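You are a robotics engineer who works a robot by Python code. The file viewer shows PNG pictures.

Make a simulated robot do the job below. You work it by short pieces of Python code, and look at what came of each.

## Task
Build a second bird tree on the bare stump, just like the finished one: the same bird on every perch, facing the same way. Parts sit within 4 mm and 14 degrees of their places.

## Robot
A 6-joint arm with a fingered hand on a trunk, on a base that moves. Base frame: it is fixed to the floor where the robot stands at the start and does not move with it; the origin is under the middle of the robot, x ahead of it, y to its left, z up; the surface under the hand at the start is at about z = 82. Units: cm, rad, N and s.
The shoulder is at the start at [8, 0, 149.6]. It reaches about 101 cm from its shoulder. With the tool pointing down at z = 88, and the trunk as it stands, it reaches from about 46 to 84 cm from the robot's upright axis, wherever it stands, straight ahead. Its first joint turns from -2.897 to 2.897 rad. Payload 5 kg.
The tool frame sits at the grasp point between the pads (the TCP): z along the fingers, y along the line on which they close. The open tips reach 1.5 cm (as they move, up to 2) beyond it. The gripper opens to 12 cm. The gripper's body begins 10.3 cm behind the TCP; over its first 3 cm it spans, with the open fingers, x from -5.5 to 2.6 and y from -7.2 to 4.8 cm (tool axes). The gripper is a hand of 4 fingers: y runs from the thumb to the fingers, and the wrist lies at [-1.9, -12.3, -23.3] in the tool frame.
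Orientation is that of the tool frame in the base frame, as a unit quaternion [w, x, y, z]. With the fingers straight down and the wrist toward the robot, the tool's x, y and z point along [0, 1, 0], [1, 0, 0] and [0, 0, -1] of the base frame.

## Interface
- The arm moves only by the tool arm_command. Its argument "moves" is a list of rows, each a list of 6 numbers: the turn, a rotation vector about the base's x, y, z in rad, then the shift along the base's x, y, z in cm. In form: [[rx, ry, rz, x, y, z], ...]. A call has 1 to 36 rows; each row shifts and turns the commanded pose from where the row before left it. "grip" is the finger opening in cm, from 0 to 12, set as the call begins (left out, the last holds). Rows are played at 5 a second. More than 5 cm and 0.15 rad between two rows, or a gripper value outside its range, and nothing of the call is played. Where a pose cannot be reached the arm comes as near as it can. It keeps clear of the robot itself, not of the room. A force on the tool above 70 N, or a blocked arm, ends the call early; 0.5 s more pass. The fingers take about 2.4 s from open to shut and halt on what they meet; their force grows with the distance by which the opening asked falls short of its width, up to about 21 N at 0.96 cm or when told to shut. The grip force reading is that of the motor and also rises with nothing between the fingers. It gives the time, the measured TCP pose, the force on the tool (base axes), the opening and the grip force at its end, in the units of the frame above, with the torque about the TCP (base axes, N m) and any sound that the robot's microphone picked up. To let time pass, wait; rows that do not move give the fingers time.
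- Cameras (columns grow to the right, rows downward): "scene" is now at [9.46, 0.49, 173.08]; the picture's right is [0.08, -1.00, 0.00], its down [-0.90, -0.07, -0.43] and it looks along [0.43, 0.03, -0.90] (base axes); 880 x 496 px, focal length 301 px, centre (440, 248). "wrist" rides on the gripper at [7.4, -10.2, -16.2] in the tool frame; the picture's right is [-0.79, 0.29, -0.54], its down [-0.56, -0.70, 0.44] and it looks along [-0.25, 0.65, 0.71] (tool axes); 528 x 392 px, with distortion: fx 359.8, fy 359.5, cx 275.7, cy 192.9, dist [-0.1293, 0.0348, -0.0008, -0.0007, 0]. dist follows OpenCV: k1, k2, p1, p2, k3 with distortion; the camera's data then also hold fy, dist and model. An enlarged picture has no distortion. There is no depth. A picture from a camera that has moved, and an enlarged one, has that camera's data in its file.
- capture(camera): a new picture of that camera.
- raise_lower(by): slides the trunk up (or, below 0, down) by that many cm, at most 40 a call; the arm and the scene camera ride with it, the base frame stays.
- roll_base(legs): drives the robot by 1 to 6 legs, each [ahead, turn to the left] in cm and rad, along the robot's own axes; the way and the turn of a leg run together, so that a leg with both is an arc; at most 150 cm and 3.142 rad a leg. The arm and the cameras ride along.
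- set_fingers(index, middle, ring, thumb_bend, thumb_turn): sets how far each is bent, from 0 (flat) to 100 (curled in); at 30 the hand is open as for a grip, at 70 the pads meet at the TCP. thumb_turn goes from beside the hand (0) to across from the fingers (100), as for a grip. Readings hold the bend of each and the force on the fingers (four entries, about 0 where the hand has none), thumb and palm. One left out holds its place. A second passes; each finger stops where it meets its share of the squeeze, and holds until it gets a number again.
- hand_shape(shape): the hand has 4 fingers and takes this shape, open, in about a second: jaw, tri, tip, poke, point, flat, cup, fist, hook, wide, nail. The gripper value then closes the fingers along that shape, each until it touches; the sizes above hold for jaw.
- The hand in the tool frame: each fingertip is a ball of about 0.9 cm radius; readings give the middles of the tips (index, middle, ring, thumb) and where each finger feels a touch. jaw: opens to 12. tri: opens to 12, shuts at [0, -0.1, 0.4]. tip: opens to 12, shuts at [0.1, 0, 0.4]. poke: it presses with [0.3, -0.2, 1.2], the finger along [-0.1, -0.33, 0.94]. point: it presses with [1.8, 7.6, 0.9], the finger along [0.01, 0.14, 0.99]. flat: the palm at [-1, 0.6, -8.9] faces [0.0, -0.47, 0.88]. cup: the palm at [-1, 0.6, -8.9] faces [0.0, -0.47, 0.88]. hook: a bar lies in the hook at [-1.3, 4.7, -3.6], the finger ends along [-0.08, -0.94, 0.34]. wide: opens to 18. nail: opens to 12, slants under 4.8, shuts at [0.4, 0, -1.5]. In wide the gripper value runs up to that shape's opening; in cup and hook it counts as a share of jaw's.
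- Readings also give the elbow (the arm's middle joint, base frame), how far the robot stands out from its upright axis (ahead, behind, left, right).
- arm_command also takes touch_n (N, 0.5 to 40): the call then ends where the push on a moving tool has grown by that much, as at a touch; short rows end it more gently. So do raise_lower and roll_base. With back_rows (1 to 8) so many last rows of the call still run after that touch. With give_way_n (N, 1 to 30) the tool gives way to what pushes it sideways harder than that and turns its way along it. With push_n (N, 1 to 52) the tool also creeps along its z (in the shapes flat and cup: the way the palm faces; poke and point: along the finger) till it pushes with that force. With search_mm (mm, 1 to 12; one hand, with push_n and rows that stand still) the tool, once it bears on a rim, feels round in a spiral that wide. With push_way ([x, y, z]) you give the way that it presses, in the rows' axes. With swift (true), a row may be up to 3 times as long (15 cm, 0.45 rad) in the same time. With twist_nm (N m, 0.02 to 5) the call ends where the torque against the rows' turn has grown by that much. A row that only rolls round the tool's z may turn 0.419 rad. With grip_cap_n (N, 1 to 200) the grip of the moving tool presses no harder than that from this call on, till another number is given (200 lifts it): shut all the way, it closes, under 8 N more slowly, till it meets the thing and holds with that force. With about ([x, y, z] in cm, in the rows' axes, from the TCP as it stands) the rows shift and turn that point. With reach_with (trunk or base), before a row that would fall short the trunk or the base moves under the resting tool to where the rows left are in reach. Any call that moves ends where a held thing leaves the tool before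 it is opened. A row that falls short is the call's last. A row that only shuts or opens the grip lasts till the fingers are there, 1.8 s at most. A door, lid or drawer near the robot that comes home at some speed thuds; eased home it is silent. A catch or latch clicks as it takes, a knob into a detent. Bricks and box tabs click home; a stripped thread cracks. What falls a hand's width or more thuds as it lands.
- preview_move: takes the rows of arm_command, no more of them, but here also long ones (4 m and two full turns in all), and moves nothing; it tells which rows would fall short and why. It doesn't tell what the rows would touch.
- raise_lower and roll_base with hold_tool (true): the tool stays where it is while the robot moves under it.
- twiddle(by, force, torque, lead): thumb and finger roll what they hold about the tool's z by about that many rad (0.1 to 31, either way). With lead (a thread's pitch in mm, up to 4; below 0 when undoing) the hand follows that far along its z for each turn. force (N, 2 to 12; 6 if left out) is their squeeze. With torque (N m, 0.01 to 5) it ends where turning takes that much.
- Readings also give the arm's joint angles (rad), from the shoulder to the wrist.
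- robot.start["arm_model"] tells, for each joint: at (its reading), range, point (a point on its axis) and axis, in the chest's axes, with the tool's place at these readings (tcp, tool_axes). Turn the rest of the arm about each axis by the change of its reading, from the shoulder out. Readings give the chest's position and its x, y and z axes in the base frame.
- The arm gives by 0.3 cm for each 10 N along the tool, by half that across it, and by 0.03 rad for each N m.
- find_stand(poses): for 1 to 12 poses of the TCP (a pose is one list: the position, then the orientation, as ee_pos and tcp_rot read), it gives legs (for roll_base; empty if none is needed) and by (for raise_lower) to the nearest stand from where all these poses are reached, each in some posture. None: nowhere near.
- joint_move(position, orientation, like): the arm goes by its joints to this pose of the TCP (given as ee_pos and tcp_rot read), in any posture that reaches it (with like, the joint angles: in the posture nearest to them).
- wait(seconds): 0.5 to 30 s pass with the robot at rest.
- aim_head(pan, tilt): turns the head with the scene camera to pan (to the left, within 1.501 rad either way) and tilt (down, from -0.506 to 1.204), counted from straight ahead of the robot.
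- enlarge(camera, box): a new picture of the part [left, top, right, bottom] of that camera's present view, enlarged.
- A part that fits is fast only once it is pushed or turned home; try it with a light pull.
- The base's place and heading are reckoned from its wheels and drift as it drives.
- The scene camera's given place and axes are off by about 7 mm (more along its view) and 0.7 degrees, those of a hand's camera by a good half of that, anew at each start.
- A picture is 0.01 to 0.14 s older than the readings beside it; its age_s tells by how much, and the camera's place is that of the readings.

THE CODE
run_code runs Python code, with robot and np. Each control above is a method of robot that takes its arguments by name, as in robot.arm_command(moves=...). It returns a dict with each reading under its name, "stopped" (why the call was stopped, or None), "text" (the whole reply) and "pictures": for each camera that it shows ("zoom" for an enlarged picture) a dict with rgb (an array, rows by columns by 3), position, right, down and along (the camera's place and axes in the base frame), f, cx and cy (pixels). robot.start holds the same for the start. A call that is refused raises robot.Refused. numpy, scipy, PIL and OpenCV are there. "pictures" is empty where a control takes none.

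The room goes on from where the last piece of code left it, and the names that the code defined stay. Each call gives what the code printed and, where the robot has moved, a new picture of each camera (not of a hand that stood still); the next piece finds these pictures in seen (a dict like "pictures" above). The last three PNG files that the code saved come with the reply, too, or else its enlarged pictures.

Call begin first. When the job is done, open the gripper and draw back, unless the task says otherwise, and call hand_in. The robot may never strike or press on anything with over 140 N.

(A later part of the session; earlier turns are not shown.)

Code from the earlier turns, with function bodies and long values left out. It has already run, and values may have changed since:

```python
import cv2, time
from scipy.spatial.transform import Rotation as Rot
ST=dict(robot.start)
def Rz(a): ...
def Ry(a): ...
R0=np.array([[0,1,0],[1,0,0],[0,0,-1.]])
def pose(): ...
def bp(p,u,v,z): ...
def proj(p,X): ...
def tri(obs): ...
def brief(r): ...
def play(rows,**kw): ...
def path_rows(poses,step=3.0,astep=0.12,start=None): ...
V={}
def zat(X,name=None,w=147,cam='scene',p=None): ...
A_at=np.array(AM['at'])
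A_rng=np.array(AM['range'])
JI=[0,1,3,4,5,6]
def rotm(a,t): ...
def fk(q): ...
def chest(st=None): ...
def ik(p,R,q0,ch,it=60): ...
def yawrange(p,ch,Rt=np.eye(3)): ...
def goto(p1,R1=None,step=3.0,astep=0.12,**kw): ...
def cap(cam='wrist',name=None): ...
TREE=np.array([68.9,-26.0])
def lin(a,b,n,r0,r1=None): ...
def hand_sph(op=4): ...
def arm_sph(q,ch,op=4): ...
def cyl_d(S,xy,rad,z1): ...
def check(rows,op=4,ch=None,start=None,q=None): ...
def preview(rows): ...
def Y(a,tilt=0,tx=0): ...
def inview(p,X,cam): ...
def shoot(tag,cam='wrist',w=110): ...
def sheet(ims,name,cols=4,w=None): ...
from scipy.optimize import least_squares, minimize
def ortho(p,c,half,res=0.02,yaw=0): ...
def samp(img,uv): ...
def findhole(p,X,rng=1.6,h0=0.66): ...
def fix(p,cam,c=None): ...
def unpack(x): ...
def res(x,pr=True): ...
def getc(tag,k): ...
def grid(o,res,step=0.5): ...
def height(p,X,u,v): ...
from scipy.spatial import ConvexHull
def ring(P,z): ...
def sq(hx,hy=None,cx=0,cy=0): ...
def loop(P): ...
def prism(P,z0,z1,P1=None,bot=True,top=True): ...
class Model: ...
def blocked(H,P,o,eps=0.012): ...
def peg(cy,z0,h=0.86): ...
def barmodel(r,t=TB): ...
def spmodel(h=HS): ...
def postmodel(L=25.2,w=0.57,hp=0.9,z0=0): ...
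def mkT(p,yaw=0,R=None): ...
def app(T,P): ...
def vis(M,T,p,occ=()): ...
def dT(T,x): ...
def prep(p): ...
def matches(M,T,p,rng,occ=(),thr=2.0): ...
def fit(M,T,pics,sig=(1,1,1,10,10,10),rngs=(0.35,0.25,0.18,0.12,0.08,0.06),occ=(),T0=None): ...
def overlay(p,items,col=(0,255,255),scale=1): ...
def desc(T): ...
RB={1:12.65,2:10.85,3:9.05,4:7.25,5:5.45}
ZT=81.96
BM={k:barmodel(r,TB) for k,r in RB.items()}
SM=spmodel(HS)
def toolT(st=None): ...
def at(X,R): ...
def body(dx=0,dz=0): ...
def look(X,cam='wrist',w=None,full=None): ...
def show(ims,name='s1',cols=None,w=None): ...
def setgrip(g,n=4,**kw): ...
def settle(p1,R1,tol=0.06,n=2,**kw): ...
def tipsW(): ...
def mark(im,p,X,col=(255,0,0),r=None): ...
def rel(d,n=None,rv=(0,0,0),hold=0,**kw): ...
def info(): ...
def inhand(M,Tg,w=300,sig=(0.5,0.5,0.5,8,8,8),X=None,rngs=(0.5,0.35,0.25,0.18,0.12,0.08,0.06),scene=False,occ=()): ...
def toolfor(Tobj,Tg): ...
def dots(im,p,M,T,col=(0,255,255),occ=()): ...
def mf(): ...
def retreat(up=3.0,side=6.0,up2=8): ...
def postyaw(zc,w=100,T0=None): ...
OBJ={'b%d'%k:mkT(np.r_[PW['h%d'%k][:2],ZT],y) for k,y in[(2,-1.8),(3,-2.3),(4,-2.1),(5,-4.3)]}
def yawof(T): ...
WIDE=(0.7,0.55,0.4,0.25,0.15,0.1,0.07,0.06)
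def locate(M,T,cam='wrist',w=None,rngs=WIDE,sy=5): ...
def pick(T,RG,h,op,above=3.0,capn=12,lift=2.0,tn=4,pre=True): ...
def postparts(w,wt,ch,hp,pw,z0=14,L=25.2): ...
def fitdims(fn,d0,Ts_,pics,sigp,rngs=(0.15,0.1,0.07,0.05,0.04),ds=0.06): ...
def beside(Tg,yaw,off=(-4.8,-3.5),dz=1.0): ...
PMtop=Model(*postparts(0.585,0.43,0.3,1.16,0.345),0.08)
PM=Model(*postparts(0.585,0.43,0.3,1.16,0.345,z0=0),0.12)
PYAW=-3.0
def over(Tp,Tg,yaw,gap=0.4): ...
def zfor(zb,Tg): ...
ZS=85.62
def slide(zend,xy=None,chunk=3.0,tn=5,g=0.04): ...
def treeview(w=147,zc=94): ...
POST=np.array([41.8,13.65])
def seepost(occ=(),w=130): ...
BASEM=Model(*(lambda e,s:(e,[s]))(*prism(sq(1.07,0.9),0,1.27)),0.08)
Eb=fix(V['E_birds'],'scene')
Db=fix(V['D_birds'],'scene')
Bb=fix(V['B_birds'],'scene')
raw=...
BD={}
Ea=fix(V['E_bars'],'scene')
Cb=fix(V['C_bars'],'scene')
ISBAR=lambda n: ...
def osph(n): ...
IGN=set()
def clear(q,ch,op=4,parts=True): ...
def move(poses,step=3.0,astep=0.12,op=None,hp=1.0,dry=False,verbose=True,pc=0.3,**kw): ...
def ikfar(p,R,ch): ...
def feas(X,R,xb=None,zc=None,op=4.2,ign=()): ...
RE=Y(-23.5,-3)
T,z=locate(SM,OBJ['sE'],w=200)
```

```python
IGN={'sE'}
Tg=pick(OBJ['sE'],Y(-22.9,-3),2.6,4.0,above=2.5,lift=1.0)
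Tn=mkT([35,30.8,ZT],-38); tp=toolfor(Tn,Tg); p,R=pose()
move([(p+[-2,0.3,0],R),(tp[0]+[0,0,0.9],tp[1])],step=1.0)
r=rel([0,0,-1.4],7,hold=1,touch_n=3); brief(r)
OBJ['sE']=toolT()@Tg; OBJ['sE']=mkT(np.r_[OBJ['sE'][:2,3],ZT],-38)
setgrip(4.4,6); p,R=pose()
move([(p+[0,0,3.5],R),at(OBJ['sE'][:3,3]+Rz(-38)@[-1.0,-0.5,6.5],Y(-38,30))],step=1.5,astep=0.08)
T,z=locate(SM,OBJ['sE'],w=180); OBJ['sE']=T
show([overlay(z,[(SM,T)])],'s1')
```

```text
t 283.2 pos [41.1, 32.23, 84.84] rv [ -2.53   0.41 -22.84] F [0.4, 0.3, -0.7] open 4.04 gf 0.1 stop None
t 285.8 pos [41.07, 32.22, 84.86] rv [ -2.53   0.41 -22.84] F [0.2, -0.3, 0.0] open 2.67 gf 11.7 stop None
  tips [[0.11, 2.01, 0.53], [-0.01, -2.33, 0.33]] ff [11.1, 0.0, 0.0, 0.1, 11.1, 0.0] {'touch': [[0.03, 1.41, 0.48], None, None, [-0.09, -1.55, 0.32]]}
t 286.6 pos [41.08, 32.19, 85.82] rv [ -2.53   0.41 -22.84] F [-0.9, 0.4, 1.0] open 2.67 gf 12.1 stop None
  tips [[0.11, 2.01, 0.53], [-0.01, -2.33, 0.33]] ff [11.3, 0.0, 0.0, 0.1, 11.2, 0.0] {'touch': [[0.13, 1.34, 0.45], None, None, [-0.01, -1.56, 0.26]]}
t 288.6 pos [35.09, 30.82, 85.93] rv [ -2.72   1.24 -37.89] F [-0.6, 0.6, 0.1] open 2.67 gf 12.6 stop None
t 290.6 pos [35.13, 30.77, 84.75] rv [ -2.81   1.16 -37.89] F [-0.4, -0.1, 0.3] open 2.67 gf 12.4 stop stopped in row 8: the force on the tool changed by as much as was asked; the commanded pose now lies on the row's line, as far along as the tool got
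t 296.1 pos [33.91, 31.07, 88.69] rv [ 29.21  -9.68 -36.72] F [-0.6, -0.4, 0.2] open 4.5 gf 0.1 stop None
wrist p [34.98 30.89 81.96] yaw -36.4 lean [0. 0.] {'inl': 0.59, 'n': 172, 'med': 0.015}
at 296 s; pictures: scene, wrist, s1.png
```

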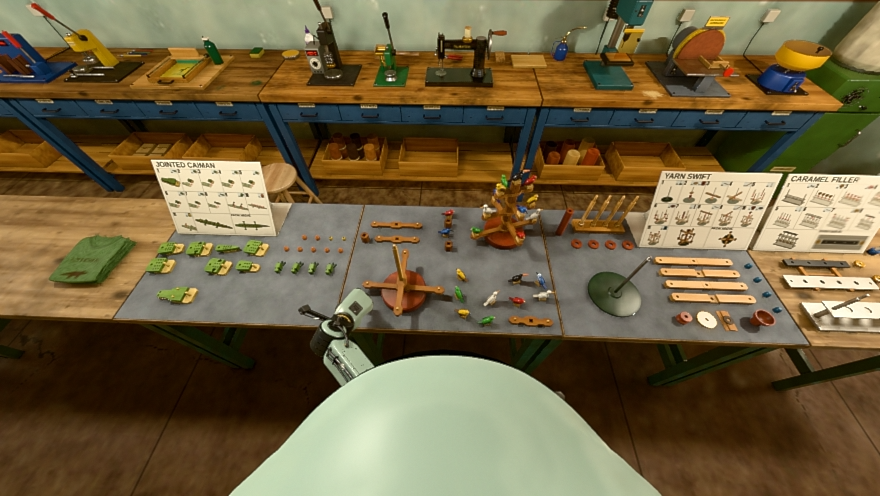

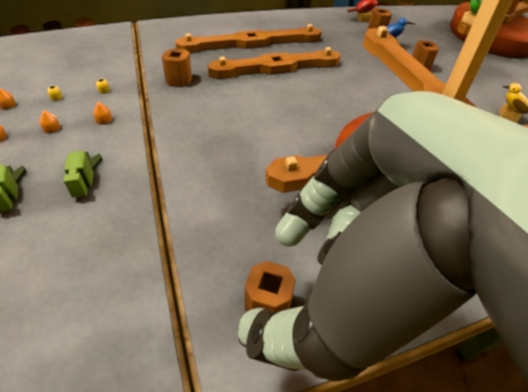

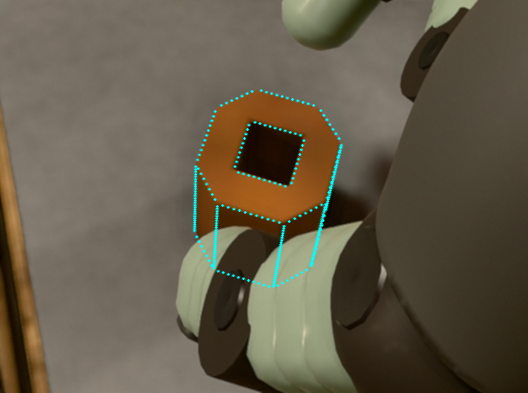

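```python
Tg=pick(OBJ['sE'],Y(-36.4,30),2.4,4.0,above=2.5,lift=2.0,capn=8)
SPS=dict(w=170,sig=(0.3,0.3,0.15,2,2,4),rngs=(0.35,0.25,0.18,0.12,0.08,0.06))
Tg,T,pics=inhand(SM,Tg,**SPS)
p,R=pose(); move([(p+[1,0,10],R),([38,28,117],R)],step=2.5)
beside(Tg,PYAW,off=(-2.0,-4.5),dz=0.7)
Tg,T,pics=inhand(SM,Tg,**SPS)
Tp,z=seepost([(SM,T)],w=110)
show([overlay(pics[0],[(SM,T)]),overlay(z,[(PMtop,Tp),(SM,T)])],'s1')
```

```text
t 300.0 pos [34.74, 30.71, 84.66] rv [ 28.84  -9.67 -35.76] F [-0.3, 0.7, -1.1] open 4.19 gf 0.1 stop None
t 302.8 pos [34.71, 30.68, 84.65] rv [ 28.82  -9.49 -35.81] F [0.4, 0.6, 1.1] open 2.76 gf 8.1 stop None
  tips [[0.09, 2.13, 0.47], [0.02, -2.4, 0.35]] ff [6.2, 0.1, 0.0, 0.0, 6.2, 0.0] {'touch': [[0.09, 1.53, 0.51], None, None, [0.06, -1.52, 0.28]]}
t 304.0 pos [34.74, 30.64, 86.76] rv [ 28.66  -9.5  -35.82] F [-0.2, 0.5, -0.2] open 2.76 gf 8.0 stop None
  tips [[0.09, 2.13, 0.47], [0.02, -2.4, 0.35]] ff [6.2, 0.0, 0.0, 0.1, 6.2, 0.0] {'touch': [[0.16, 1.5, 0.51], None, None, [0.05, -1.5, 0.33]]}
held p [34.91 30.9  83.97] yaw -36.0 lean [0.7 0.4] {'inl': 0.63, 'n': 185, 'med': 0.007}
t 307.3 pos [37.95, 28.04, 117.08] rv [ 28.82  -9.49 -35.81] F [0.9, 0.1, 0.1] open 2.76 gf 7.8 stop None
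t 309.7 pos [39.73, 8.98, 115.22] rv [30.68 -1.31 -3.53] F [0.2, -0.1, -0.7] open 2.76 gf 7.7 stop None
held p [ 39.9    9.1  112.48] yaw -3.4 lean [0.2 0.3] {'inl': 0.67, 'n': 195, 'med': 0.01}
post p [41.7  13.57 85.48] yaw -3.0 lean [-0.  0.] {'inl': 0.93, 'n': 156, 'med': 0.009}
at 310 s; pictures: scene, wrist, s1.png
```

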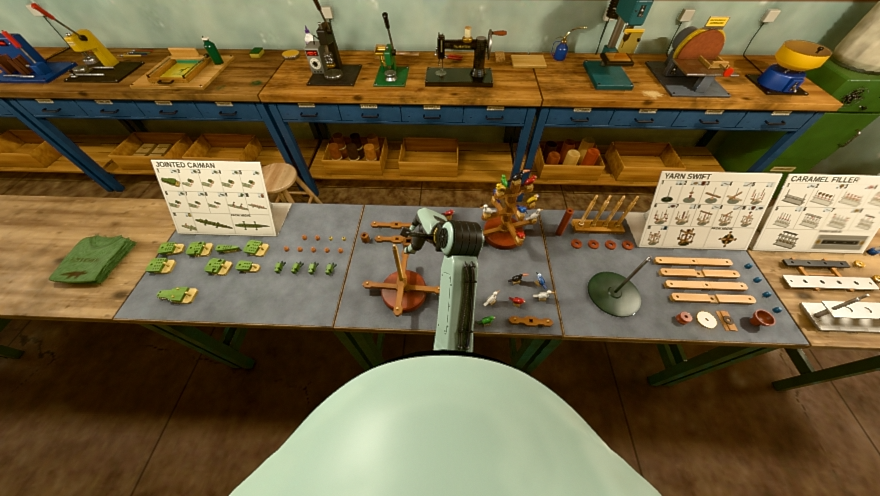

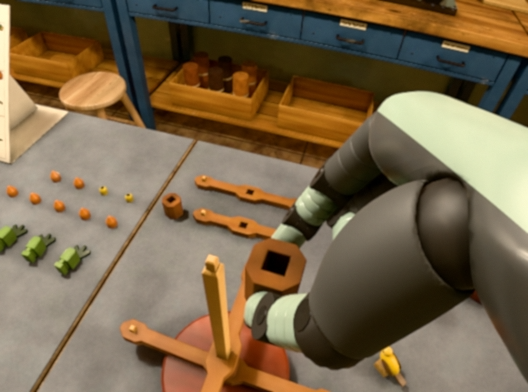

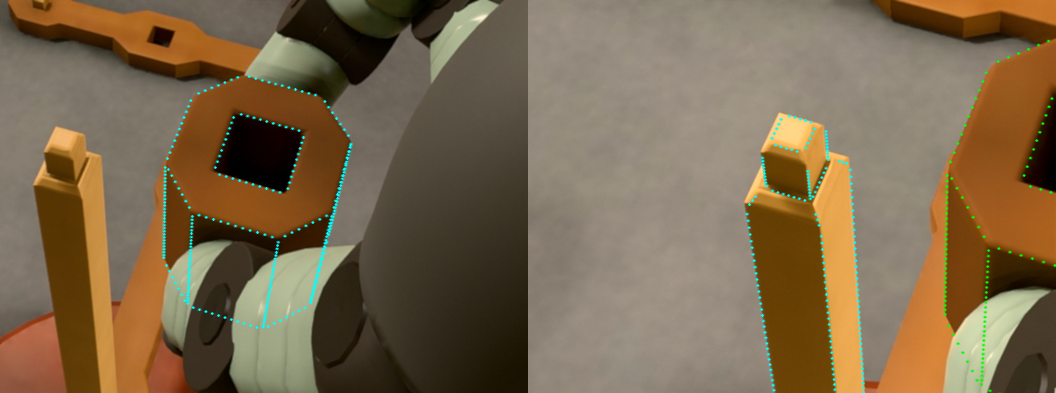

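```python
def thread(Tp,Tg,yaw,zseat,bias=(0.1,0.05),depth=3.2):
    Tq=Tp.copy(); Tq[:2,3]+=bias
    tp=over(Tq,Tg,yaw)
    r=rel([0,0,-1.2],4,hold=1,touch_n=3); brief(r)
    if r['stopped']: return False
    d=(tp[0]-ST['ee_pos'])*0.7
    r=rel([d[0],d[1],-0.3],1); r=rel([0,0,-(depth-1.5)],8,hold=3,touch_n=4); brief(r); print(mf()); info()
    zb=(toolT()@Tg)[2,3]; print('bottom',zb)
    if zb>110.1: return False
    return slide(zfor(zseat+0.6,Tg))
def seat(Tg,op=4.2):
    r=rel([0,0,-1.1],6,hold=2,touch_n=3); brief(r); print('seat',(toolT()@Tg)[:3,3]); return r
ok=thread(Tp,Tg,PYAW,ZS+6.4)
if ok:
    r=seat(Tg)
    if abs((toolT()@Tg)[2,3]-(ZS+6.3))<0.4:
        setgrip(4.2,6); retreat(3,6,6); OBJ['sE']=mkT(np.r_[POST,ZS+6.4],PYAW); IGN=set()
```

```text
t 313.6 pos [41.74, 13.18, 115.21] rv [30.6  -1.23 -3.04] F [-0.4, -0.3, 0.8] open 2.76 gf 8.1 stop None
   err [ 0.07 -0.06  0.11]
t 314.7 pos [41.72, 13.14, 114.04] rv [30.66 -1.15 -2.95] F [0.9, 0.6, -0.8] open 2.76 gf 8.2 stop None
t 317.6 pos [41.58, 13.25, 112.05] rv [30.66 -1.31 -2.95] F [2.3, 0.0, 2.4] open 2.75 gf 8.4 stop None
[3.17 0.51 1.06]
  tips [[0.16, 2.18, 0.5], [0.02, -2.16, 0.29]] ff [8.2, 0.0, 0.1, 0.1, 5.6, 0.0] {'touch': [[0.09, 1.52, 0.48], None, None, [0.01, -1.46, 0.3]]}
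bottom 109.19402060357105
[41.71, 13.2, 109.07] [3.31 1.34 1.85] 8.3 5.3 2.74 
[41.71, 13.35, 105.99] [2.72 0.19 1.04] 8.2 5.5 2.95 
[41.69, 13.27, 102.87] [1.49 0.33 0.56] 7.7 5.3 3.03 
[41.8, 13.26, 99.92] [0.83 2.52 0.92] 6.8 6.2 3.04 
[41.71, 13.29, 96.8] [2.26 0.11 1.04] 7.4 5.0 2.77 
[41.76, 13.3, 95.52] [ 0.84  0.01 -0.1 ] 6.6 6.2 2.69 
t 331.4 pos [41.83, 13.28, 94.67] rv [30.68 -1.15 -3.04] F [0.5, -0.6, 0.2] open 2.68 gf 8.4 stop None
seat [41.94 13.67 91.81]
t 336.6 pos [41.43, 5.23, 105.07] rv [30.6  -1.23 -3.04] F [0.8, 0.0, 0.4] open 4.17 gf 0.1 stop None
at 337 s; pictures: scene, wrist
```

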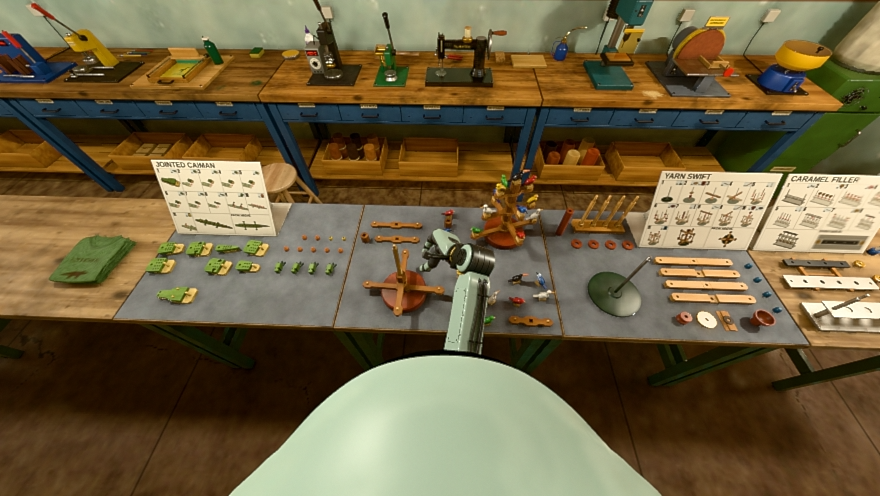

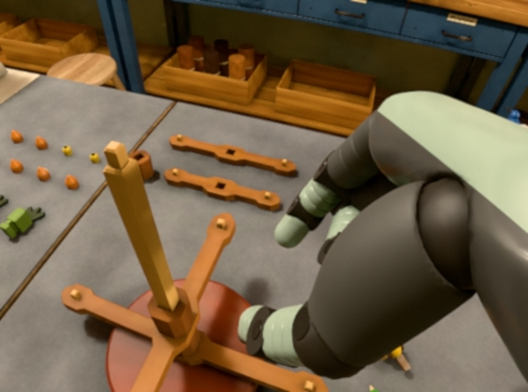

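```python
f=cap('wrist')
def postyaw2(f,zs=(110,105,100),w=90):
    out=[]
    for zc in zs:
        z=look(np.r_[POST,zc],w=w,full=f)
        T,inf=fit(PMtop,mkT(np.r_[POST,85.48],PYAW),[z],sig=(1,1,0.1,0.01,0.01,0.02),rngs=WIDE)
        T,inf=fit(PMtop,T,[z],sig=(0.5,0.5,0.2,0.3,0.3,5),rngs=(0.08,0.06,0.04,0.03)); print('postyaw',desc(T),inf); out.append(overlay(z,[(PMtop,T)]))
    return out
ims=postyaw2(f,(110,106,102))
ff=fix(f,'wrist'); zs=treeview(w=147,zc=92)
for n in('b1','b2'):
    occ=[(PM,mkT(np.r_[POST,85.48],PYAW)),(SM,OBJ['sB']),(SM,OBJ['sE'])]+[(BM[int(m[1])],OBJ[m]) for m in('b1','b2') if m!=n]
    for p in(ff,zs):
        T,inf=fit(BM[int(n[1])],OBJ[n],[p],sig=(0.3,0.3,0.1,0.01,0.01,5),occ=occ); print(n,p['cam'],desc(T),inf)
show(ims,'s1',3,440); show([overlay(zs,[(BM[1],OBJ['b1']),(BM[2],OBJ['b2']),(SM,OBJ['sE'])])],'s2')
```

```text
postyaw p [41.64 13.48 85.42] yaw -3.0 lean [-0.1  0.1] {'inl': 0.95, 'n': 102, 'med': 0.005}
postyaw p [41.66 13.46 85.48] yaw -2.7 lean [-0.1  0.1] {'inl': 0.87, 'n': 79, 'med': 0.003}
postyaw p [41.69 13.49 85.48] yaw -2.4 lean [-0.1  0.1] {'inl': 0.88, 'n': 86, 'med': 0.001}
b1 wrist p [41.84 13.58 85.69] yaw -5.3 lean [-0.  0.] {'inl': 0.48, 'n': 209, 'med': 0.034}
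b1 scene p [41.86 13.55 85.73] yaw -5.2 lean [-0. -0.] {'inl': 0.57, 'n': 349, 'med': 0.027}
b2 wrist p [41.89 13.63 90.64] yaw -92.2 lean [-0. -0.] {'inl': 0.53, 'n': 204, 'med': 0.031}
b2 scene p [41.89 13.56 90.65] yaw -92.3 lean [-0.  0.] {'inl': 0.72, 'n': 432, 'med': 0.018}
at 337 s; pictures: s1.png, s2.png
```

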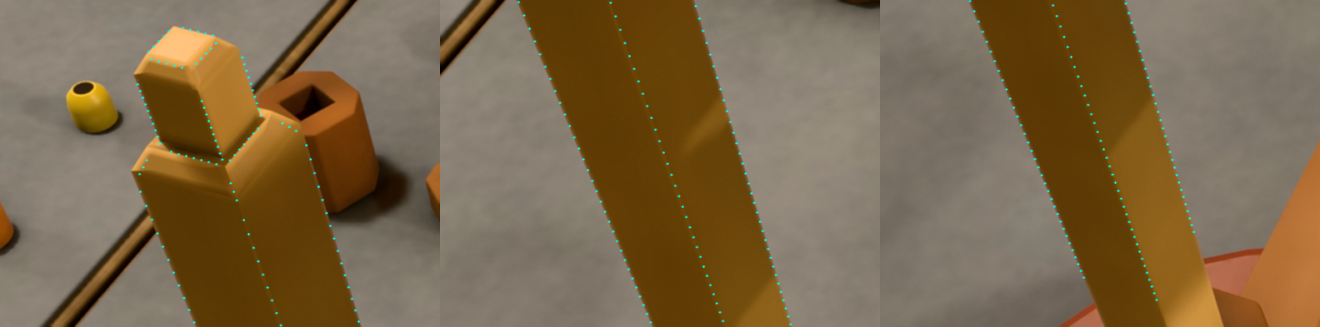

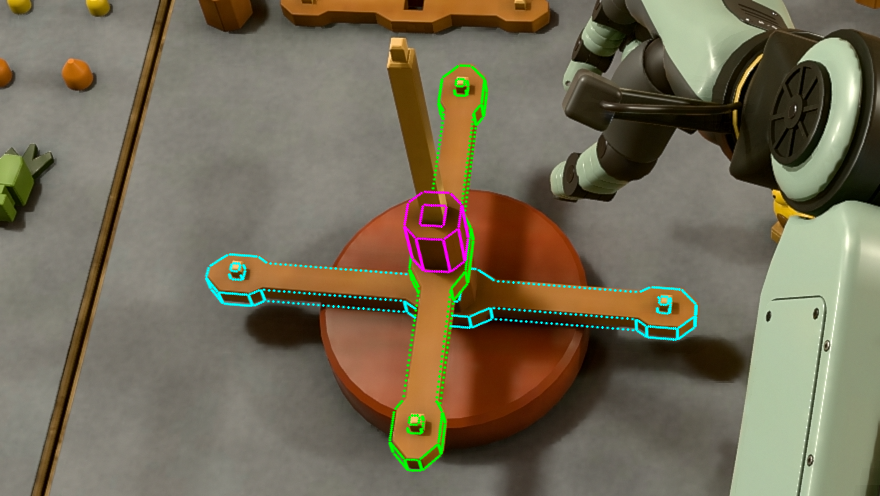

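```python
PYAW=-2.7; POST=np.array([41.85,13.6]); OBJ['b1']=mkT(np.r_[POST,ZS],-5.2); OBJ['b2']=mkT(np.r_[POST,ZS+5],-92.3)
for n,d in BD.items():
    u=Rz(d['hd'])[:,0]; OBJ[n]=mkT(np.r_[(d['h']-1.12*u)[:2],ZT],d['hd'])
def perch(k,ang): return np.r_[POST+RB[k]*Rz(PYAW+ang)[:2,0],ZS+5*(k-1)+1.4]
for n,sg in[('wB',-1),('gA',1),('bA',1),('rA',-1),('wA',1),('yB',-1),('gB',-1),('yA',1),('k',-1)]:
    yw=yawof(OBJ[n])-90*sg
    print(n,round(yw),[feas(OBJ[n][:3,3]+[0,0,2.5],Y(yw,0),xb,zc,3.3,[n]) for xb,zc in[(-19.8,156),(-19.8,146),(-10,156)]])
for k,ang,yw in[(1,-90,0),(1,90,0),(2,0,-90),(2,0,90),(2,180,-90),(2,180,90),(3,90,0),(3,-90,0),(4,0,90),(4,0,-90),(4,180,-90),(4,180,90),(5,90,0),(5,-90,0)]:
    print(k,ang,yw,[feas(perch(k,ang)+[0,0,3.5],Y(PYAW+yw,tl),None,None,3.3) for tl in(0,20,-15)])
```

```text
wB -6 ['mg 0.76 j2 0.48 @bA 0.7', 'mg 0.88 j2 0.40 @bA 0.7', 'mg 1.02 j2 0.26 @bA 0.7']
gA -65 ['mg 0.76 j2 0.23 @b1 0.6', 'mg 0.51 j2 0.20 @b1 0.6', 'mg 0.69 j2 -0.03 @b1 0.6']
bA -62 ['mg 0.46 j2 0.65 @k 2.1 @wB 2.7', 'mg 0.96 j2 0.50 @k 2.1 @wB 2.7', 'mg 1.05 j2 0.30 @k 2.1 @wB 2.7']
rA -31 ['mg 1.21 j2 0.16 @b5 2.3', 'mg 0.91 j2 0.14 @b5 2.3', 'mg 1.04 j2 -0.05 @b5 2.3']
wA -144 ['no', 'mg 0.06 j2 0.60 tree 2.8 @gB 2.9', 'mg 0.20 j2 0.35 tree 2.8 @gB 2.9']
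yB -27 ['mg 0.99 j2 -0.10 @gA 1.8', 'mg 0.68 j2 -0.11 @gA 1.8', 'mg 0.79 j2 -0.33 @gA 1.8']
gB 5 ['mg 1.03 j2 -0.04 @wA 2.2', 'mg 0.74 j2 -0.06 @wA 2.2', 'mg 0.86 j2 -0.24 @wA 2.2']
yA -45 ['mg 0.97 j2 0.36 @gA 1.6', 'mg 0.78 j2 0.31 @gA 1.6', 'mg 0.97 j2 0.08 @gA 1.6']
k 10 ['mg 0.49 j2 0.63 tree 0.6 @rA 3.0', 'mg 0.89 j2 0.49 tree 0.6 @rA 3.0', 'mg 1.00 j2 0.31 tree 0.6 @rA 3.0']
1 -90 0 ['mg 0.98 j2 0.06 @b1 2.2', 'mg 1.01 j2 0.08 @b1 2.2', 'mg 0.96 j2 0.08 @b1 2.2']
1 90 0 ['mg 0.95 j2 0.27 @b1 2.2', 'mg 1.17 j2 0.17 hand_post 1.7 @b1 2.2', 'mg 0.82 j2 0.38 @b1 2.2']
2 0 -90 ['no', 'mg 0.51 j2 0.65 hand_post -0.1 @b2 2.5', 'no']
2 0 90 ['no', 'no', 'mg 0.72 j2 0.59 @b2 2.5']
2 180 -90 ['no', 'mg 0.13 j2 0.12 @b2 2.5', 'no']
2 180 90 ['mg 0.33 j2 0.16 @b2 2.5', 'mg 0.16 j2 0.36 hand_post -0.1 @b2 2.5', 'mg 0.52 j2 0.00 @b2 2.5']
3 90 0 ['mg 0.68 j2 0.24 hand_post 2.6', 'mg 0.85 j2 0.15 hand_post -1.9', 'mg 0.58 j2 0.32 ']
3 -90 0 ['mg 0.71 j2 0.10 ', 'mg 0.77 j2 0.08 ', 'mg 0.67 j2 0.13 hand_post 2.5']
4 0 90 ['mg 0.31 j2 0.67 ', 'no', 'mg 0.43 j2 0.49 ']
4 0 -90 ['mg 0.06 j2 0.75 hand_post 2.0', 'mg 0.19 j2 0.53 hand_post 0.2', 'no']
4 180 -90 ['no', 'no', 'no']
4 180 90 ['mg 0.13 j2 0.29 hand_post 2.0', 'no', 'mg 0.30 j2 0.15 ']
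5 90 0 ['mg 0.42 j2 0.28 ', 'mg 0.57 j2 0.20 hand_post 1.6', 'mg 0.36 j2 0.35 ']
5 -90 0 ['mg 0.42 j2 0.21 ', 'mg 0.52 j2 0.16 ', 'mg 0.39 j2 0.24 ']
at 337 s; pictures: none, as the robot has not moved
```

```python
n='gA'; RB_=Y(-65,0); setgrip(3.4)
X=OBJ[n][:3,3]
move([([41,-2,106],Y(-20,15)),at(X+[0,0,14],RB_),at(X+RB_@[-0.5,-1.5,0]+[0,0,8.0],RB_)],step=2.5,astep=0.1)
z=look(X+[0,0,2],w=130); zs=look(X+[0,0,4],'scene',w=100)
show([z['rgb'],overlay(z,[(BASEM,OBJ[n])])],'s1'); show([zs['rgb']],'s2')
```

```text
t 341.6 pos [39.7, -4.64, 90.41] rv [ -0.34   0.   -64.93] F [0.0, 0.3, 0.0] open 3.22 gf 0.0 stop None
at 342 s; pictures: scene, wrist, s1.png, s2.png
```

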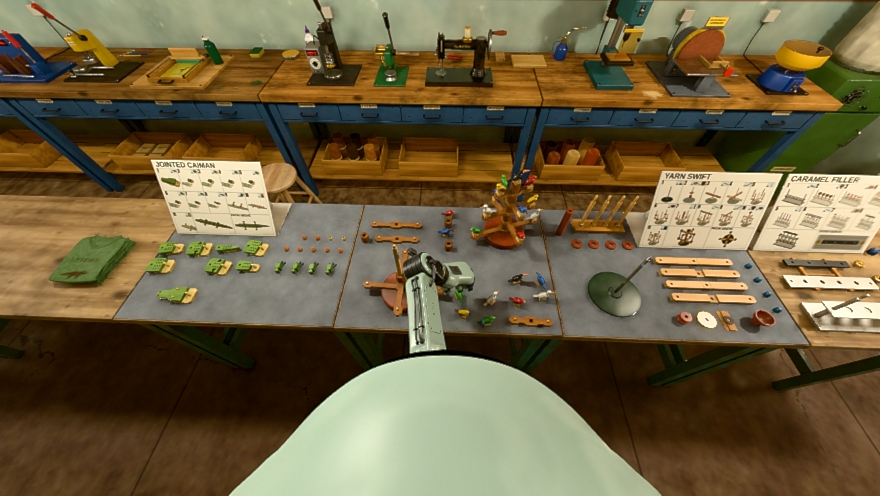

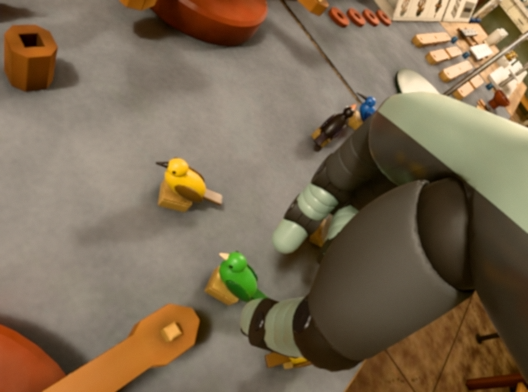

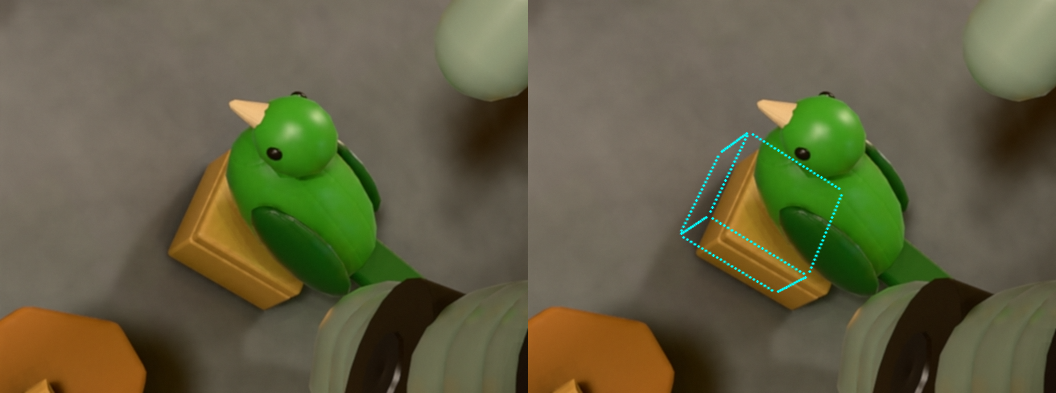

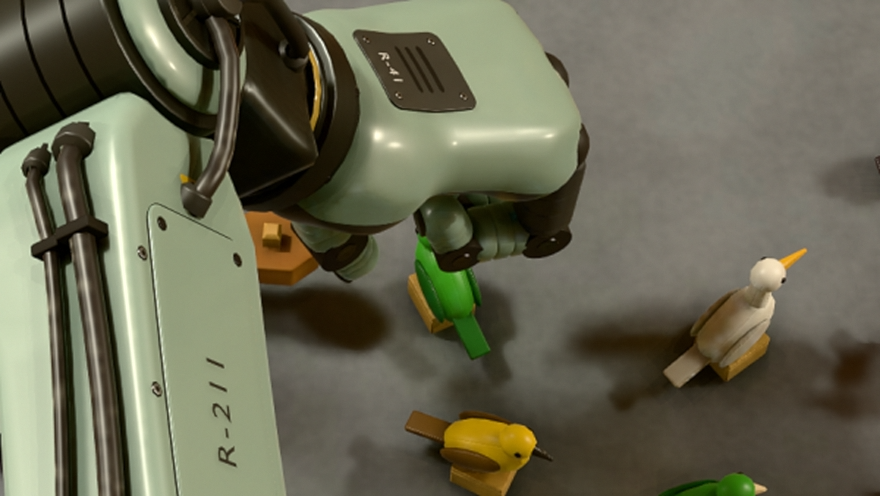

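```python
BP0=dict(hx=1.07,hy=0.9,hz=1.27,bx=0.0,bz=2.45,ba=1.75,bb=1.0,bc=1.05,bp=0.44,wx=-0.3,wy=0.92,wz=2.45,wa=1.35,wb=0.25,wc=0.6,wp=0.44,ex=1.1,ez=4.1,er=0.66,tx=-3.4,tz=1.4,tp=0.33,tw=0.45)
def Ryr(a): return Ry(-np.degrees(a))
class Bird:
    def __init__(s,d,head=True):
        s.d=d; g=type('G',(),d); E,S=prism(sq(g.hx,g.hy),0,g.hz); s.E=[(a,b,1,14) for a,b in E]
        Rt=Ryr(g.tp); c=np.array([g.tx,0,g.tz]); tv=np.array([c+Rt@[x,y,z] for x in(0,2.3) for y in(-g.tw,g.tw) for z in(-0.1,0.1)])
        s.E+=[(tv[i],tv[j],0,n) for i,j,n in[(1,3,6),(0,2,6),(1,5,12),(3,7,12),(0,4,12),(2,6,12)]]
        s.H=[np.unique(ConvexHull(v).equations.round(5),axis=0) for v in(S,tv)]
        s.L=[(np.array([g.bx,0,g.bz]),Ryr(g.bp)@np.diag([g.ba,g.bb,g.bc]),60),(np.array([g.ex,0,g.ez]),np.eye(3)*g.er,30)]+[(np.array([g.wx,sg*g.wy,g.wz]),Ryr(g.wp)@np.diag([g.wa,g.wb,g.wc]),40) for sg in(1,-1)]
        s.update(np.array([0,-20,20.]))
    def update(s,o):
        P=[];D=[];W=[]
        for a,b,w,n in s.E:
            n=n if np.linalg.norm(b-a)>1.5 or w==0 else 8
            t=0.06+0.88*(np.arange(n)+.5)/n; P.append(a+np.outer(t,b-a));D.append(np.tile((b-a)/np.linalg.norm(b-a),(n,1)));W+=[w]*n
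        for c,A,n in s.L:
            q=np.linalg.solve(A,o-c);dq=np.linalg.norm(q);u=q/dq;e1=np.cross(u,[0.3,0.2,1]);e1/=np.linalg.norm(e1);e2=np.cross(u,e1);t=np.arange(n)*2*np.pi/n
            P.append(c+(u/dq+np.sqrt(1-1/dq**2)*(np.outer(np.cos(t),e1)+np.outer(np.sin(t),e2)))@A.T);d=(np.outer(-np.sin(t),e1)+np.outer(np.cos(t),e2))@A.T;D.append(d/np.linalg.norm(d,axis=1)[:,None]);W+=[0]*n
        s.P=np.vstack(P);s.D=np.vstack(D);s.W=np.array(W)
def blockedM(M,P,o):
    m=blocked(M.H,P,o)
    for c,A,n in getattr(M,'L',[]):
        Ai=np.linalg.inv(A);a=(P-c)@Ai.T;d=(o-P)@Ai.T;t=np.clip(-(a*d).sum(1)/(d*d).sum(1),0,1);m|=np.linalg.norm(a+t[:,None]*d,axis=1)<0.985
    return m
def handmask(p,X):
    if p.get('cam')!='wrist' or 'st' not in p: return np.zeros(len(X),bool)
    st=p['st'];Ti=np.linalg.inv(toolT(st));P=app(Ti,X);o=app(Ti,np.array(p['position']));ft=np.array(st['fingertips']);th=ft[3];ix=ft[0]
    S=np.array(lin(th+[0.1,0,0.1],th+[0.1,-1.3,-2.2],4,1.0,1.08)+lin(th+[0.1,-1.3,-2.2],[0,th[1]*0.5-2.9,-5.0],4,1.08,1.2)+lin([-0.3,th[1]*0.5-2.7,-5.8],[-0.6,-4.2,-10],5,1.6,2.2)+lin(ix,ix+[0.3,1.6,-2.2],4,0.8,0.9))
    d=o-P;t=np.clip(np.einsum('nsk,nk->ns',S[None,:,:3]-P[:,None],d)/(d*d).sum(1)[:,None],0,1)
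    return (np.linalg.norm(P[:,None]+t[...,None]*d[:,None]-S[None,:,:3],axis=2)<S[None,:,3]).any(1)
def vis(M,T,p,occ=()):
    o=np.array(p['position']); ol=app(np.linalg.inv(T),o)
    if hasattr(M,'update'): M.update(ol)
    m=~blockedM(M,M.P,ol); X=app(T,M.P)
    for M2,T2 in occ:
        Ti=np.linalg.inv(T2); m&=~blockedM(M2,app(Ti,X),app(Ti,o))
    return m&((X-o)@p['along']>3)&~handmask(p,X)
def matches(M,T,p,rng,occ=(),thr=2.0):
    prep(p); m=vis(M,T,p,occ); I=np.nonzero(m)[0]; P=M.P[m];D=M.D[m];X=app(T,P); Wd=M.W[m] if hasattr(M,'W') else np.ones(len(P))
    if len(P)==0: return None
    uv=proj(p,X); tg=proj(p,X+0.05*D@T[:3,:3].T)-uv; tg/=np.linalg.norm(tg,axis=1)[:,None]+1e-9; n=np.c_[-tg[:,1],tg[:,0]]
    H,W=p['rgb'].shape[:2]; sc=p['f']/np.mean((X-p['position'])@p['along']); k=max(2,int(np.ceil(rng*sc)))
    ok=(uv[:,0]>3)&(uv[:,0]<W-4)&(uv[:,1]>3)&(uv[:,1]<H-4); P,uv,n,tg,Wd,I=P[ok],uv[ok],n[ok],tg[ok],Wd[ok],I[ok]
    if len(P)==0: return None
    s=np.arange(-k-1,k+1.1,0.5); Q=uv[:,None]+s[None,:,None]*n[:,None]; g=0
    for ch in p['_g']:
        v=sum(samp(ch,(Q+a*tg[:,None]).reshape(-1,2)) for a in(-1.5,0,1.5)).reshape(len(P),-1)/3; g=g+(v[:,2:]-v[:,:-2])**2
    g=np.sqrt(g/3); s=s[1:-1]; Q=Q[:,1:-1]
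    wd=np.maximum(samp(p['_w'],(Q+2.5*n[:,None]).reshape(-1,2)),samp(p['_w'],(Q-2.5*n[:,None]).reshape(-1,2))).reshape(len(P),-1); wd=np.maximum(wd,1-Wd[:,None])
    pk=np.zeros_like(g,bool);pk[:,1:-1]=(g[:,1:-1]>=g[:,2:])&(g[:,1:-1]>g[:,:-2])
    score=np.sqrt(g)*pk*(wd>0.5)*(g>thr)*np.exp(-0.5*(s/(0.8*k))**2); j=score.argmax(1); i=np.arange(len(P)); ok=score[i,j]>0; j=np.clip(j,1,len(s)-2)
    a,b,c=g[i,j-1],g[i,j],g[i,j+1]; off=s[j]+0.5*np.clip(0.5*(a-c)/(a-2*b+c-1e-9),-1,1)
    return P[ok],(uv+off[:,None]*n)[ok],n[ok],sc,np.minimum(1,b[ok]/8),len(P),I[ok]
def crop(p,X,half,out=400):
    u,v=proj(p,X)[0]; r=half*p['f']/((np.array(X)-p['position'])@p['along']); s=out/(2*r)
    q={k:v_ for k,v_ in p.items() if k[0]!='_'}; A=np.array([[s,0,out/2-s*u],[0,s,out/2-s*v]])
    q['rgb']=cv2.warpAffine(p['rgb'],A,(out,out),flags=cv2.INTER_CUBIC); q['f']=p['f']*s; q['cx']=(p['cx']-u)*s+out/2; q['cy']=(p['cy']-v)*s+out/2
    if 'fy' in p: q['fy']=p['fy']*s
    return q
BM0=Bird(BP0); zg=z; Dz=fix(V['D_bird'],'scene'); Ab=fix(V['A_birds'],'scene'); Cb2=fix(V['C_birds'],'scene')
VW=[('gA',zg),('gB',Dz),('yB',Dz),('gA',Ab),('gB',Cb2),('yA',Db),('rA',Db),('gB',Bb)]; TT=[]; ims=[]
for n,p in VW:
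    T,inf=fit(BM0,OBJ[n],[p],sig=(0.5,0.5,0.01,0.01,0.01,5),rngs=WIDE); TT.append(T); print(n,desc(T),inf); ims.append(overlay(crop(p,T[:3,3]+[0,0,2.3],3.8,330),[(BM0,T)]))
show(ims,'s1',4)
```

```text
gA p [40.47 -5.98 81.96] yaw 23.0 lean [ 0. -0.] {'inl': 0.6, 'n': 121, 'med': 0.021}
gB p [ 30.62 -15.27  81.96] yaw -82.4 lean [0. 0.] {'inl': 0.69, 'n': 166, 'med': 0.019}
yB p [33.22 -7.28 81.96] yaw -118.3 lean [0. 0.] {'inl': 0.62, 'n': 151, 'med': 0.019}
gA p [40.82 -5.76 81.96] yaw 25.8 lean [ 0. -0.] {'inl': 0.42, 'n': 80, 'med': 0.034}
gB p [ 30.59 -15.29  81.96] yaw -84.2 lean [ 0. -0.] {'inl': 0.49, 'n': 99, 'med': 0.033}
yA p [48.42 -6.93 81.96] yaw 46.2 lean [0. 0.] {'inl': 0.42, 'n': 104, 'med': 0.04}
rA p [ 37.56 -26.45  81.96] yaw -120.6 lean [-0. -0.] {'inl': 0.43, 'n': 106, 'med': 0.04}
gB p [ 30.75 -15.37  81.96] yaw -83.3 lean [-0.  0.] {'inl': 0.34, 'n': 66, 'med': 0.048}
at 342 s; pictures: s1.png
```

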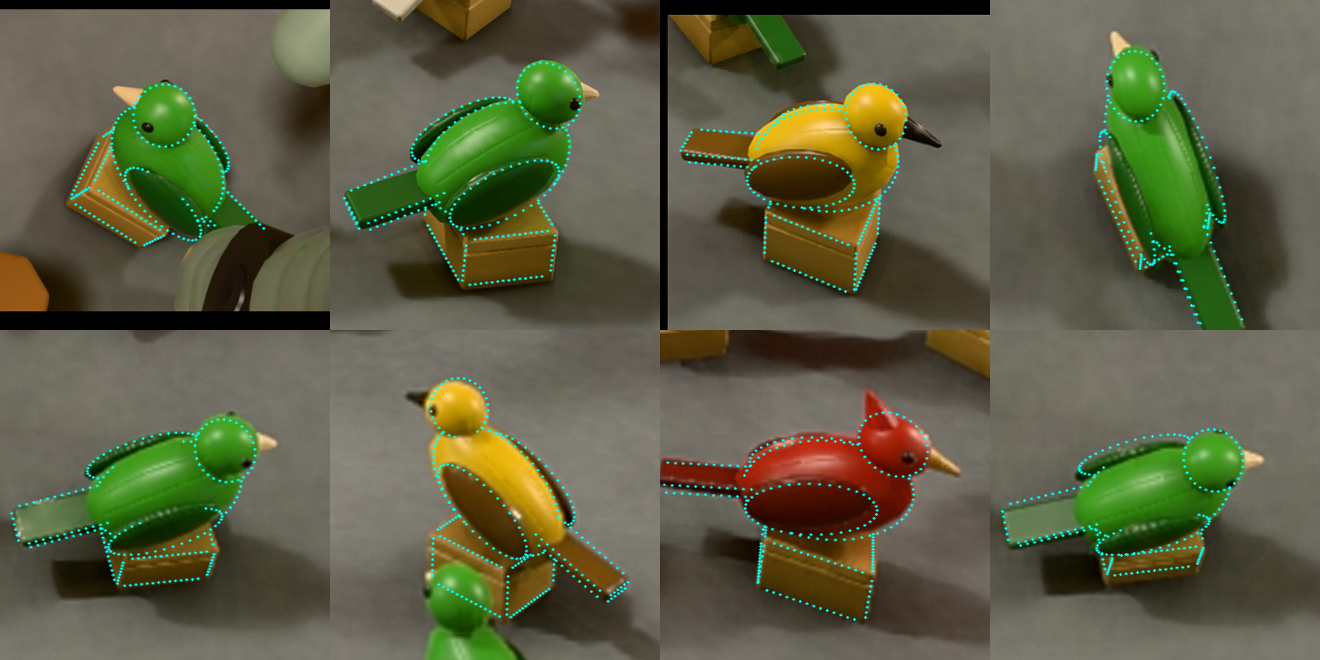

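```python
KS=list(BP0); d=np.array([BP0[k] for k in KS]); d0=d.copy(); pics=[p for n,p in VW]
for rng in(0.15,0.12,0.09,0.07,0.05):
    M=Bird(dict(zip(KS,d))); ms=[matches(M,T,p,rng) for T,p in zip(TT,pics)]; nd=len(d)
    def f(x):
        M=Bird(dict(zip(KS,d+x[:nd]))); o=[]
        for i,(m,p) in enumerate(zip(ms,pics)):
            y=x[nd+4*i:nd+4*i+4]; T=dT(TT[i],np.r_[y[:3],0,0,y[3]]); M.update(app(np.linalg.inv(T),np.array(p['position'])))
            o.append(np.sum((proj(p,app(T,M.P[m[6]]))-m[1])*m[2],1)/m[3]/0.025)
        o=np.concatenate(o); return np.r_[np.sign(o)*np.sqrt(np.log1p(o**2)),(d+x[:nd]-d0)/0.15,[(TT[i][2,3]+x[nd+4*i+2]-ZT)/0.15 for i in range(len(pics))]]
    x=least_squares(f,np.zeros(nd+4*len(pics)),x_scale=0.01,max_nfev=8).x
    d=d+x[:nd]; TT=[dT(T,np.r_[x[nd+4*i:nd+4*i+3],0,0,x[nd+4*i+3]]) for i,T in enumerate(TT)]
BP=dict(zip(KS,d.round(3).tolist())); print(BP); BIRD=Bird(BP); BIRDW=Bird(dict(BP,ez=5.03,ex=1.15))
ims=[]
for (n,p),T in zip(VW,TT):
    T,inf=fit(BIRD,T,[p],sig=(0.5,0.5,0.1,0.01,0.01,5),rngs=WIDE[4:]); print(n,desc(T),inf); ims.append(overlay(crop(p,T[:3,3]+[0,0,2.3],3.8,330),[(BIRD,T)]))
show(ims[:4],'s1',4)
```

```text
{'hx': 1.087, 'hy': 0.995, 'hz': 1.283, 'bx': -0.115, 'bz': 2.472, 'ba': 1.894, 'bb': 0.945, 'bc': 1.072, 'bp': 0.507, 'wx': -0.397, 'wy': 0.853, 'wz': 2.507, 'wa': 1.341, 'wb': 0.201, 'wc': 0.61, 'wp': 0.487, 'ex': 1.109, 'ez': 4.091, 'er': 0.672, 'tx': -3.402, 'tz': 1.46, 'tp': 0.243, 'tw': 0.425}
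gA p [40.53 -5.94 81.97] yaw 24.7 lean [ 0. -0.] {'inl': 0.85, 'n': 181, 'med': 0.009}
gB p [ 30.56 -15.25  81.99] yaw -82.9 lean [0. 0.] {'inl': 0.87, 'n': 207, 'med': 0.011}
yB p [33.5  -7.34 81.75] yaw -117.1 lean [0. 0.] {'inl': 0.84, 'n': 201, 'med': 0.011}
gA p [40.78 -5.8  82.09] yaw 24.8 lean [ 0. -0.] {'inl': 0.72, 'n': 142, 'med': 0.016}
gB p [ 30.55 -15.28  82.14] yaw -83.4 lean [0. 0.] {'inl': 0.77, 'n': 168, 'med': 0.018}
yA p [48.58 -6.91 81.81] yaw 46.6 lean [0. 0.] {'inl': 0.67, 'n': 166, 'med': 0.017}
rA p [ 37.6  -26.47  81.95] yaw -122.0 lean [-0. -0.] {'inl': 0.75, 'n': 182, 'med': 0.016}
gB p [ 30.7  -15.37  81.85] yaw -84.1 lean [-0.  0.] {'inl': 0.67, 'n': 131, 'med': 0.021}
at 342 s; pictures: s1.png
```

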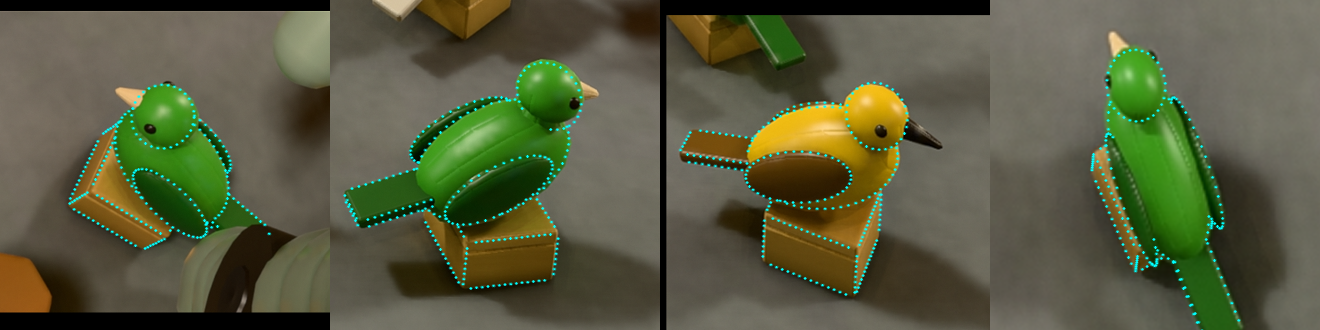

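```python
def bm(n): return BIRDW if n[0]=='w' else BIRD
def pickbird(n,RG,op=3.2,capn=8,lift=2.0,above=4.0,gx=-0.15,gz=2.5):
    global IGN
    IGN={n}; T=OBJ[n]; G=app(T,np.array([gx,0,gz])); setgrip(op,3)
    a=at(G+[0,0,above],RG); move(a,step=1.5,verbose=False); settle(*a,n=1)
    a=at(G+[0,0,1.2],RG); r=move(a,step=0.6,touch_n=3,verbose=False,pc=0.1)
    if r['stopped']: raise RuntimeError('touched early')
    a=at(G,RG); r=move(a,step=0.4,touch_n=3,verbose=False,pc=0.1); settle(*a,n=1,tol=0.1); brief(ST); print('   err',ST['ee_pos']-a[0])
    if r['stopped']: raise RuntimeError('touched early')
    r=setgrip(0,8,grip_cap_n=capn); brief(r); info()
    Tg=np.linalg.inv(toolT())@T
    r=rel([0,0,lift],int(lift/0.5),hold=1); brief(r); info()
    return Tg
BS=dict(w=130,sig=(0.3,0.3,0.2,8,8,8),rngs=(0.45,0.35,0.25,0.18,0.12,0.08,0.06))
OBJ['gA']=mkT([40.6,-5.9,ZT],24.8)
Tg=pickbird('gA',Y(24.8-90,0))
Tg,T,pics=inhand(BIRD,Tg,X=app(toolT(),np.array([0,0,1.])),**BS)
zs=look(T[:3,3]+[0,0,2],'scene',w=100)
show([pics[0]['rgb'],overlay(pics[0],[(BIRD,T)])],'s1'); show([overlay(zs,[(BIRD,T)])],'s2')
```

```text
t 347.1 pos [40.32, -6.04, 84.9] rv [  0.17  -0.17 -65.29] F [-0.8, -0.5, 0.7] open 3.14 gf 0.1 stop None
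   err [-0.14 -0.08  0.04]
t 349.7 pos [40.29, -6.02, 85.07] rv [  0.17  -0.17 -65.29] F [-0.9, -0.8, 0.0] open 1.57 gf 8.0 stop None
  tips [[0.19, 1.73, 0.51], [-0.01, -1.69, 0.42]] ff [7.4, 0.0, 0.0, 0.0, 7.6, 0.1] {'touch': [[0.07, 0.97, 0.3], None, None, [-0.01, -1.13, 0.27]]}
t 351.0 pos [40.45, -6.11, 86.95] rv [  0.17  -0.17 -65.29] F [-0.3, 0.0, 0.0] open 1.57 gf 8.2 stop None
  tips [[0.19, 1.73, 0.51], [-0.01, -1.69, 0.42]] ff [7.4, 0.0, 0.1, 0.1, 7.6, 0.0] {'touch': [[0.09, 1.02, 0.34], None, None, [0.12, -1.07, 0.34]]}
held p [40.58 -5.96 83.97] yaw 25.2 lean [-0.5 -0.4] {'inl': 0.78, 'n': 107, 'med': 0.013}
at 351 s; pictures: scene, wrist, s1.png, s2.png
```

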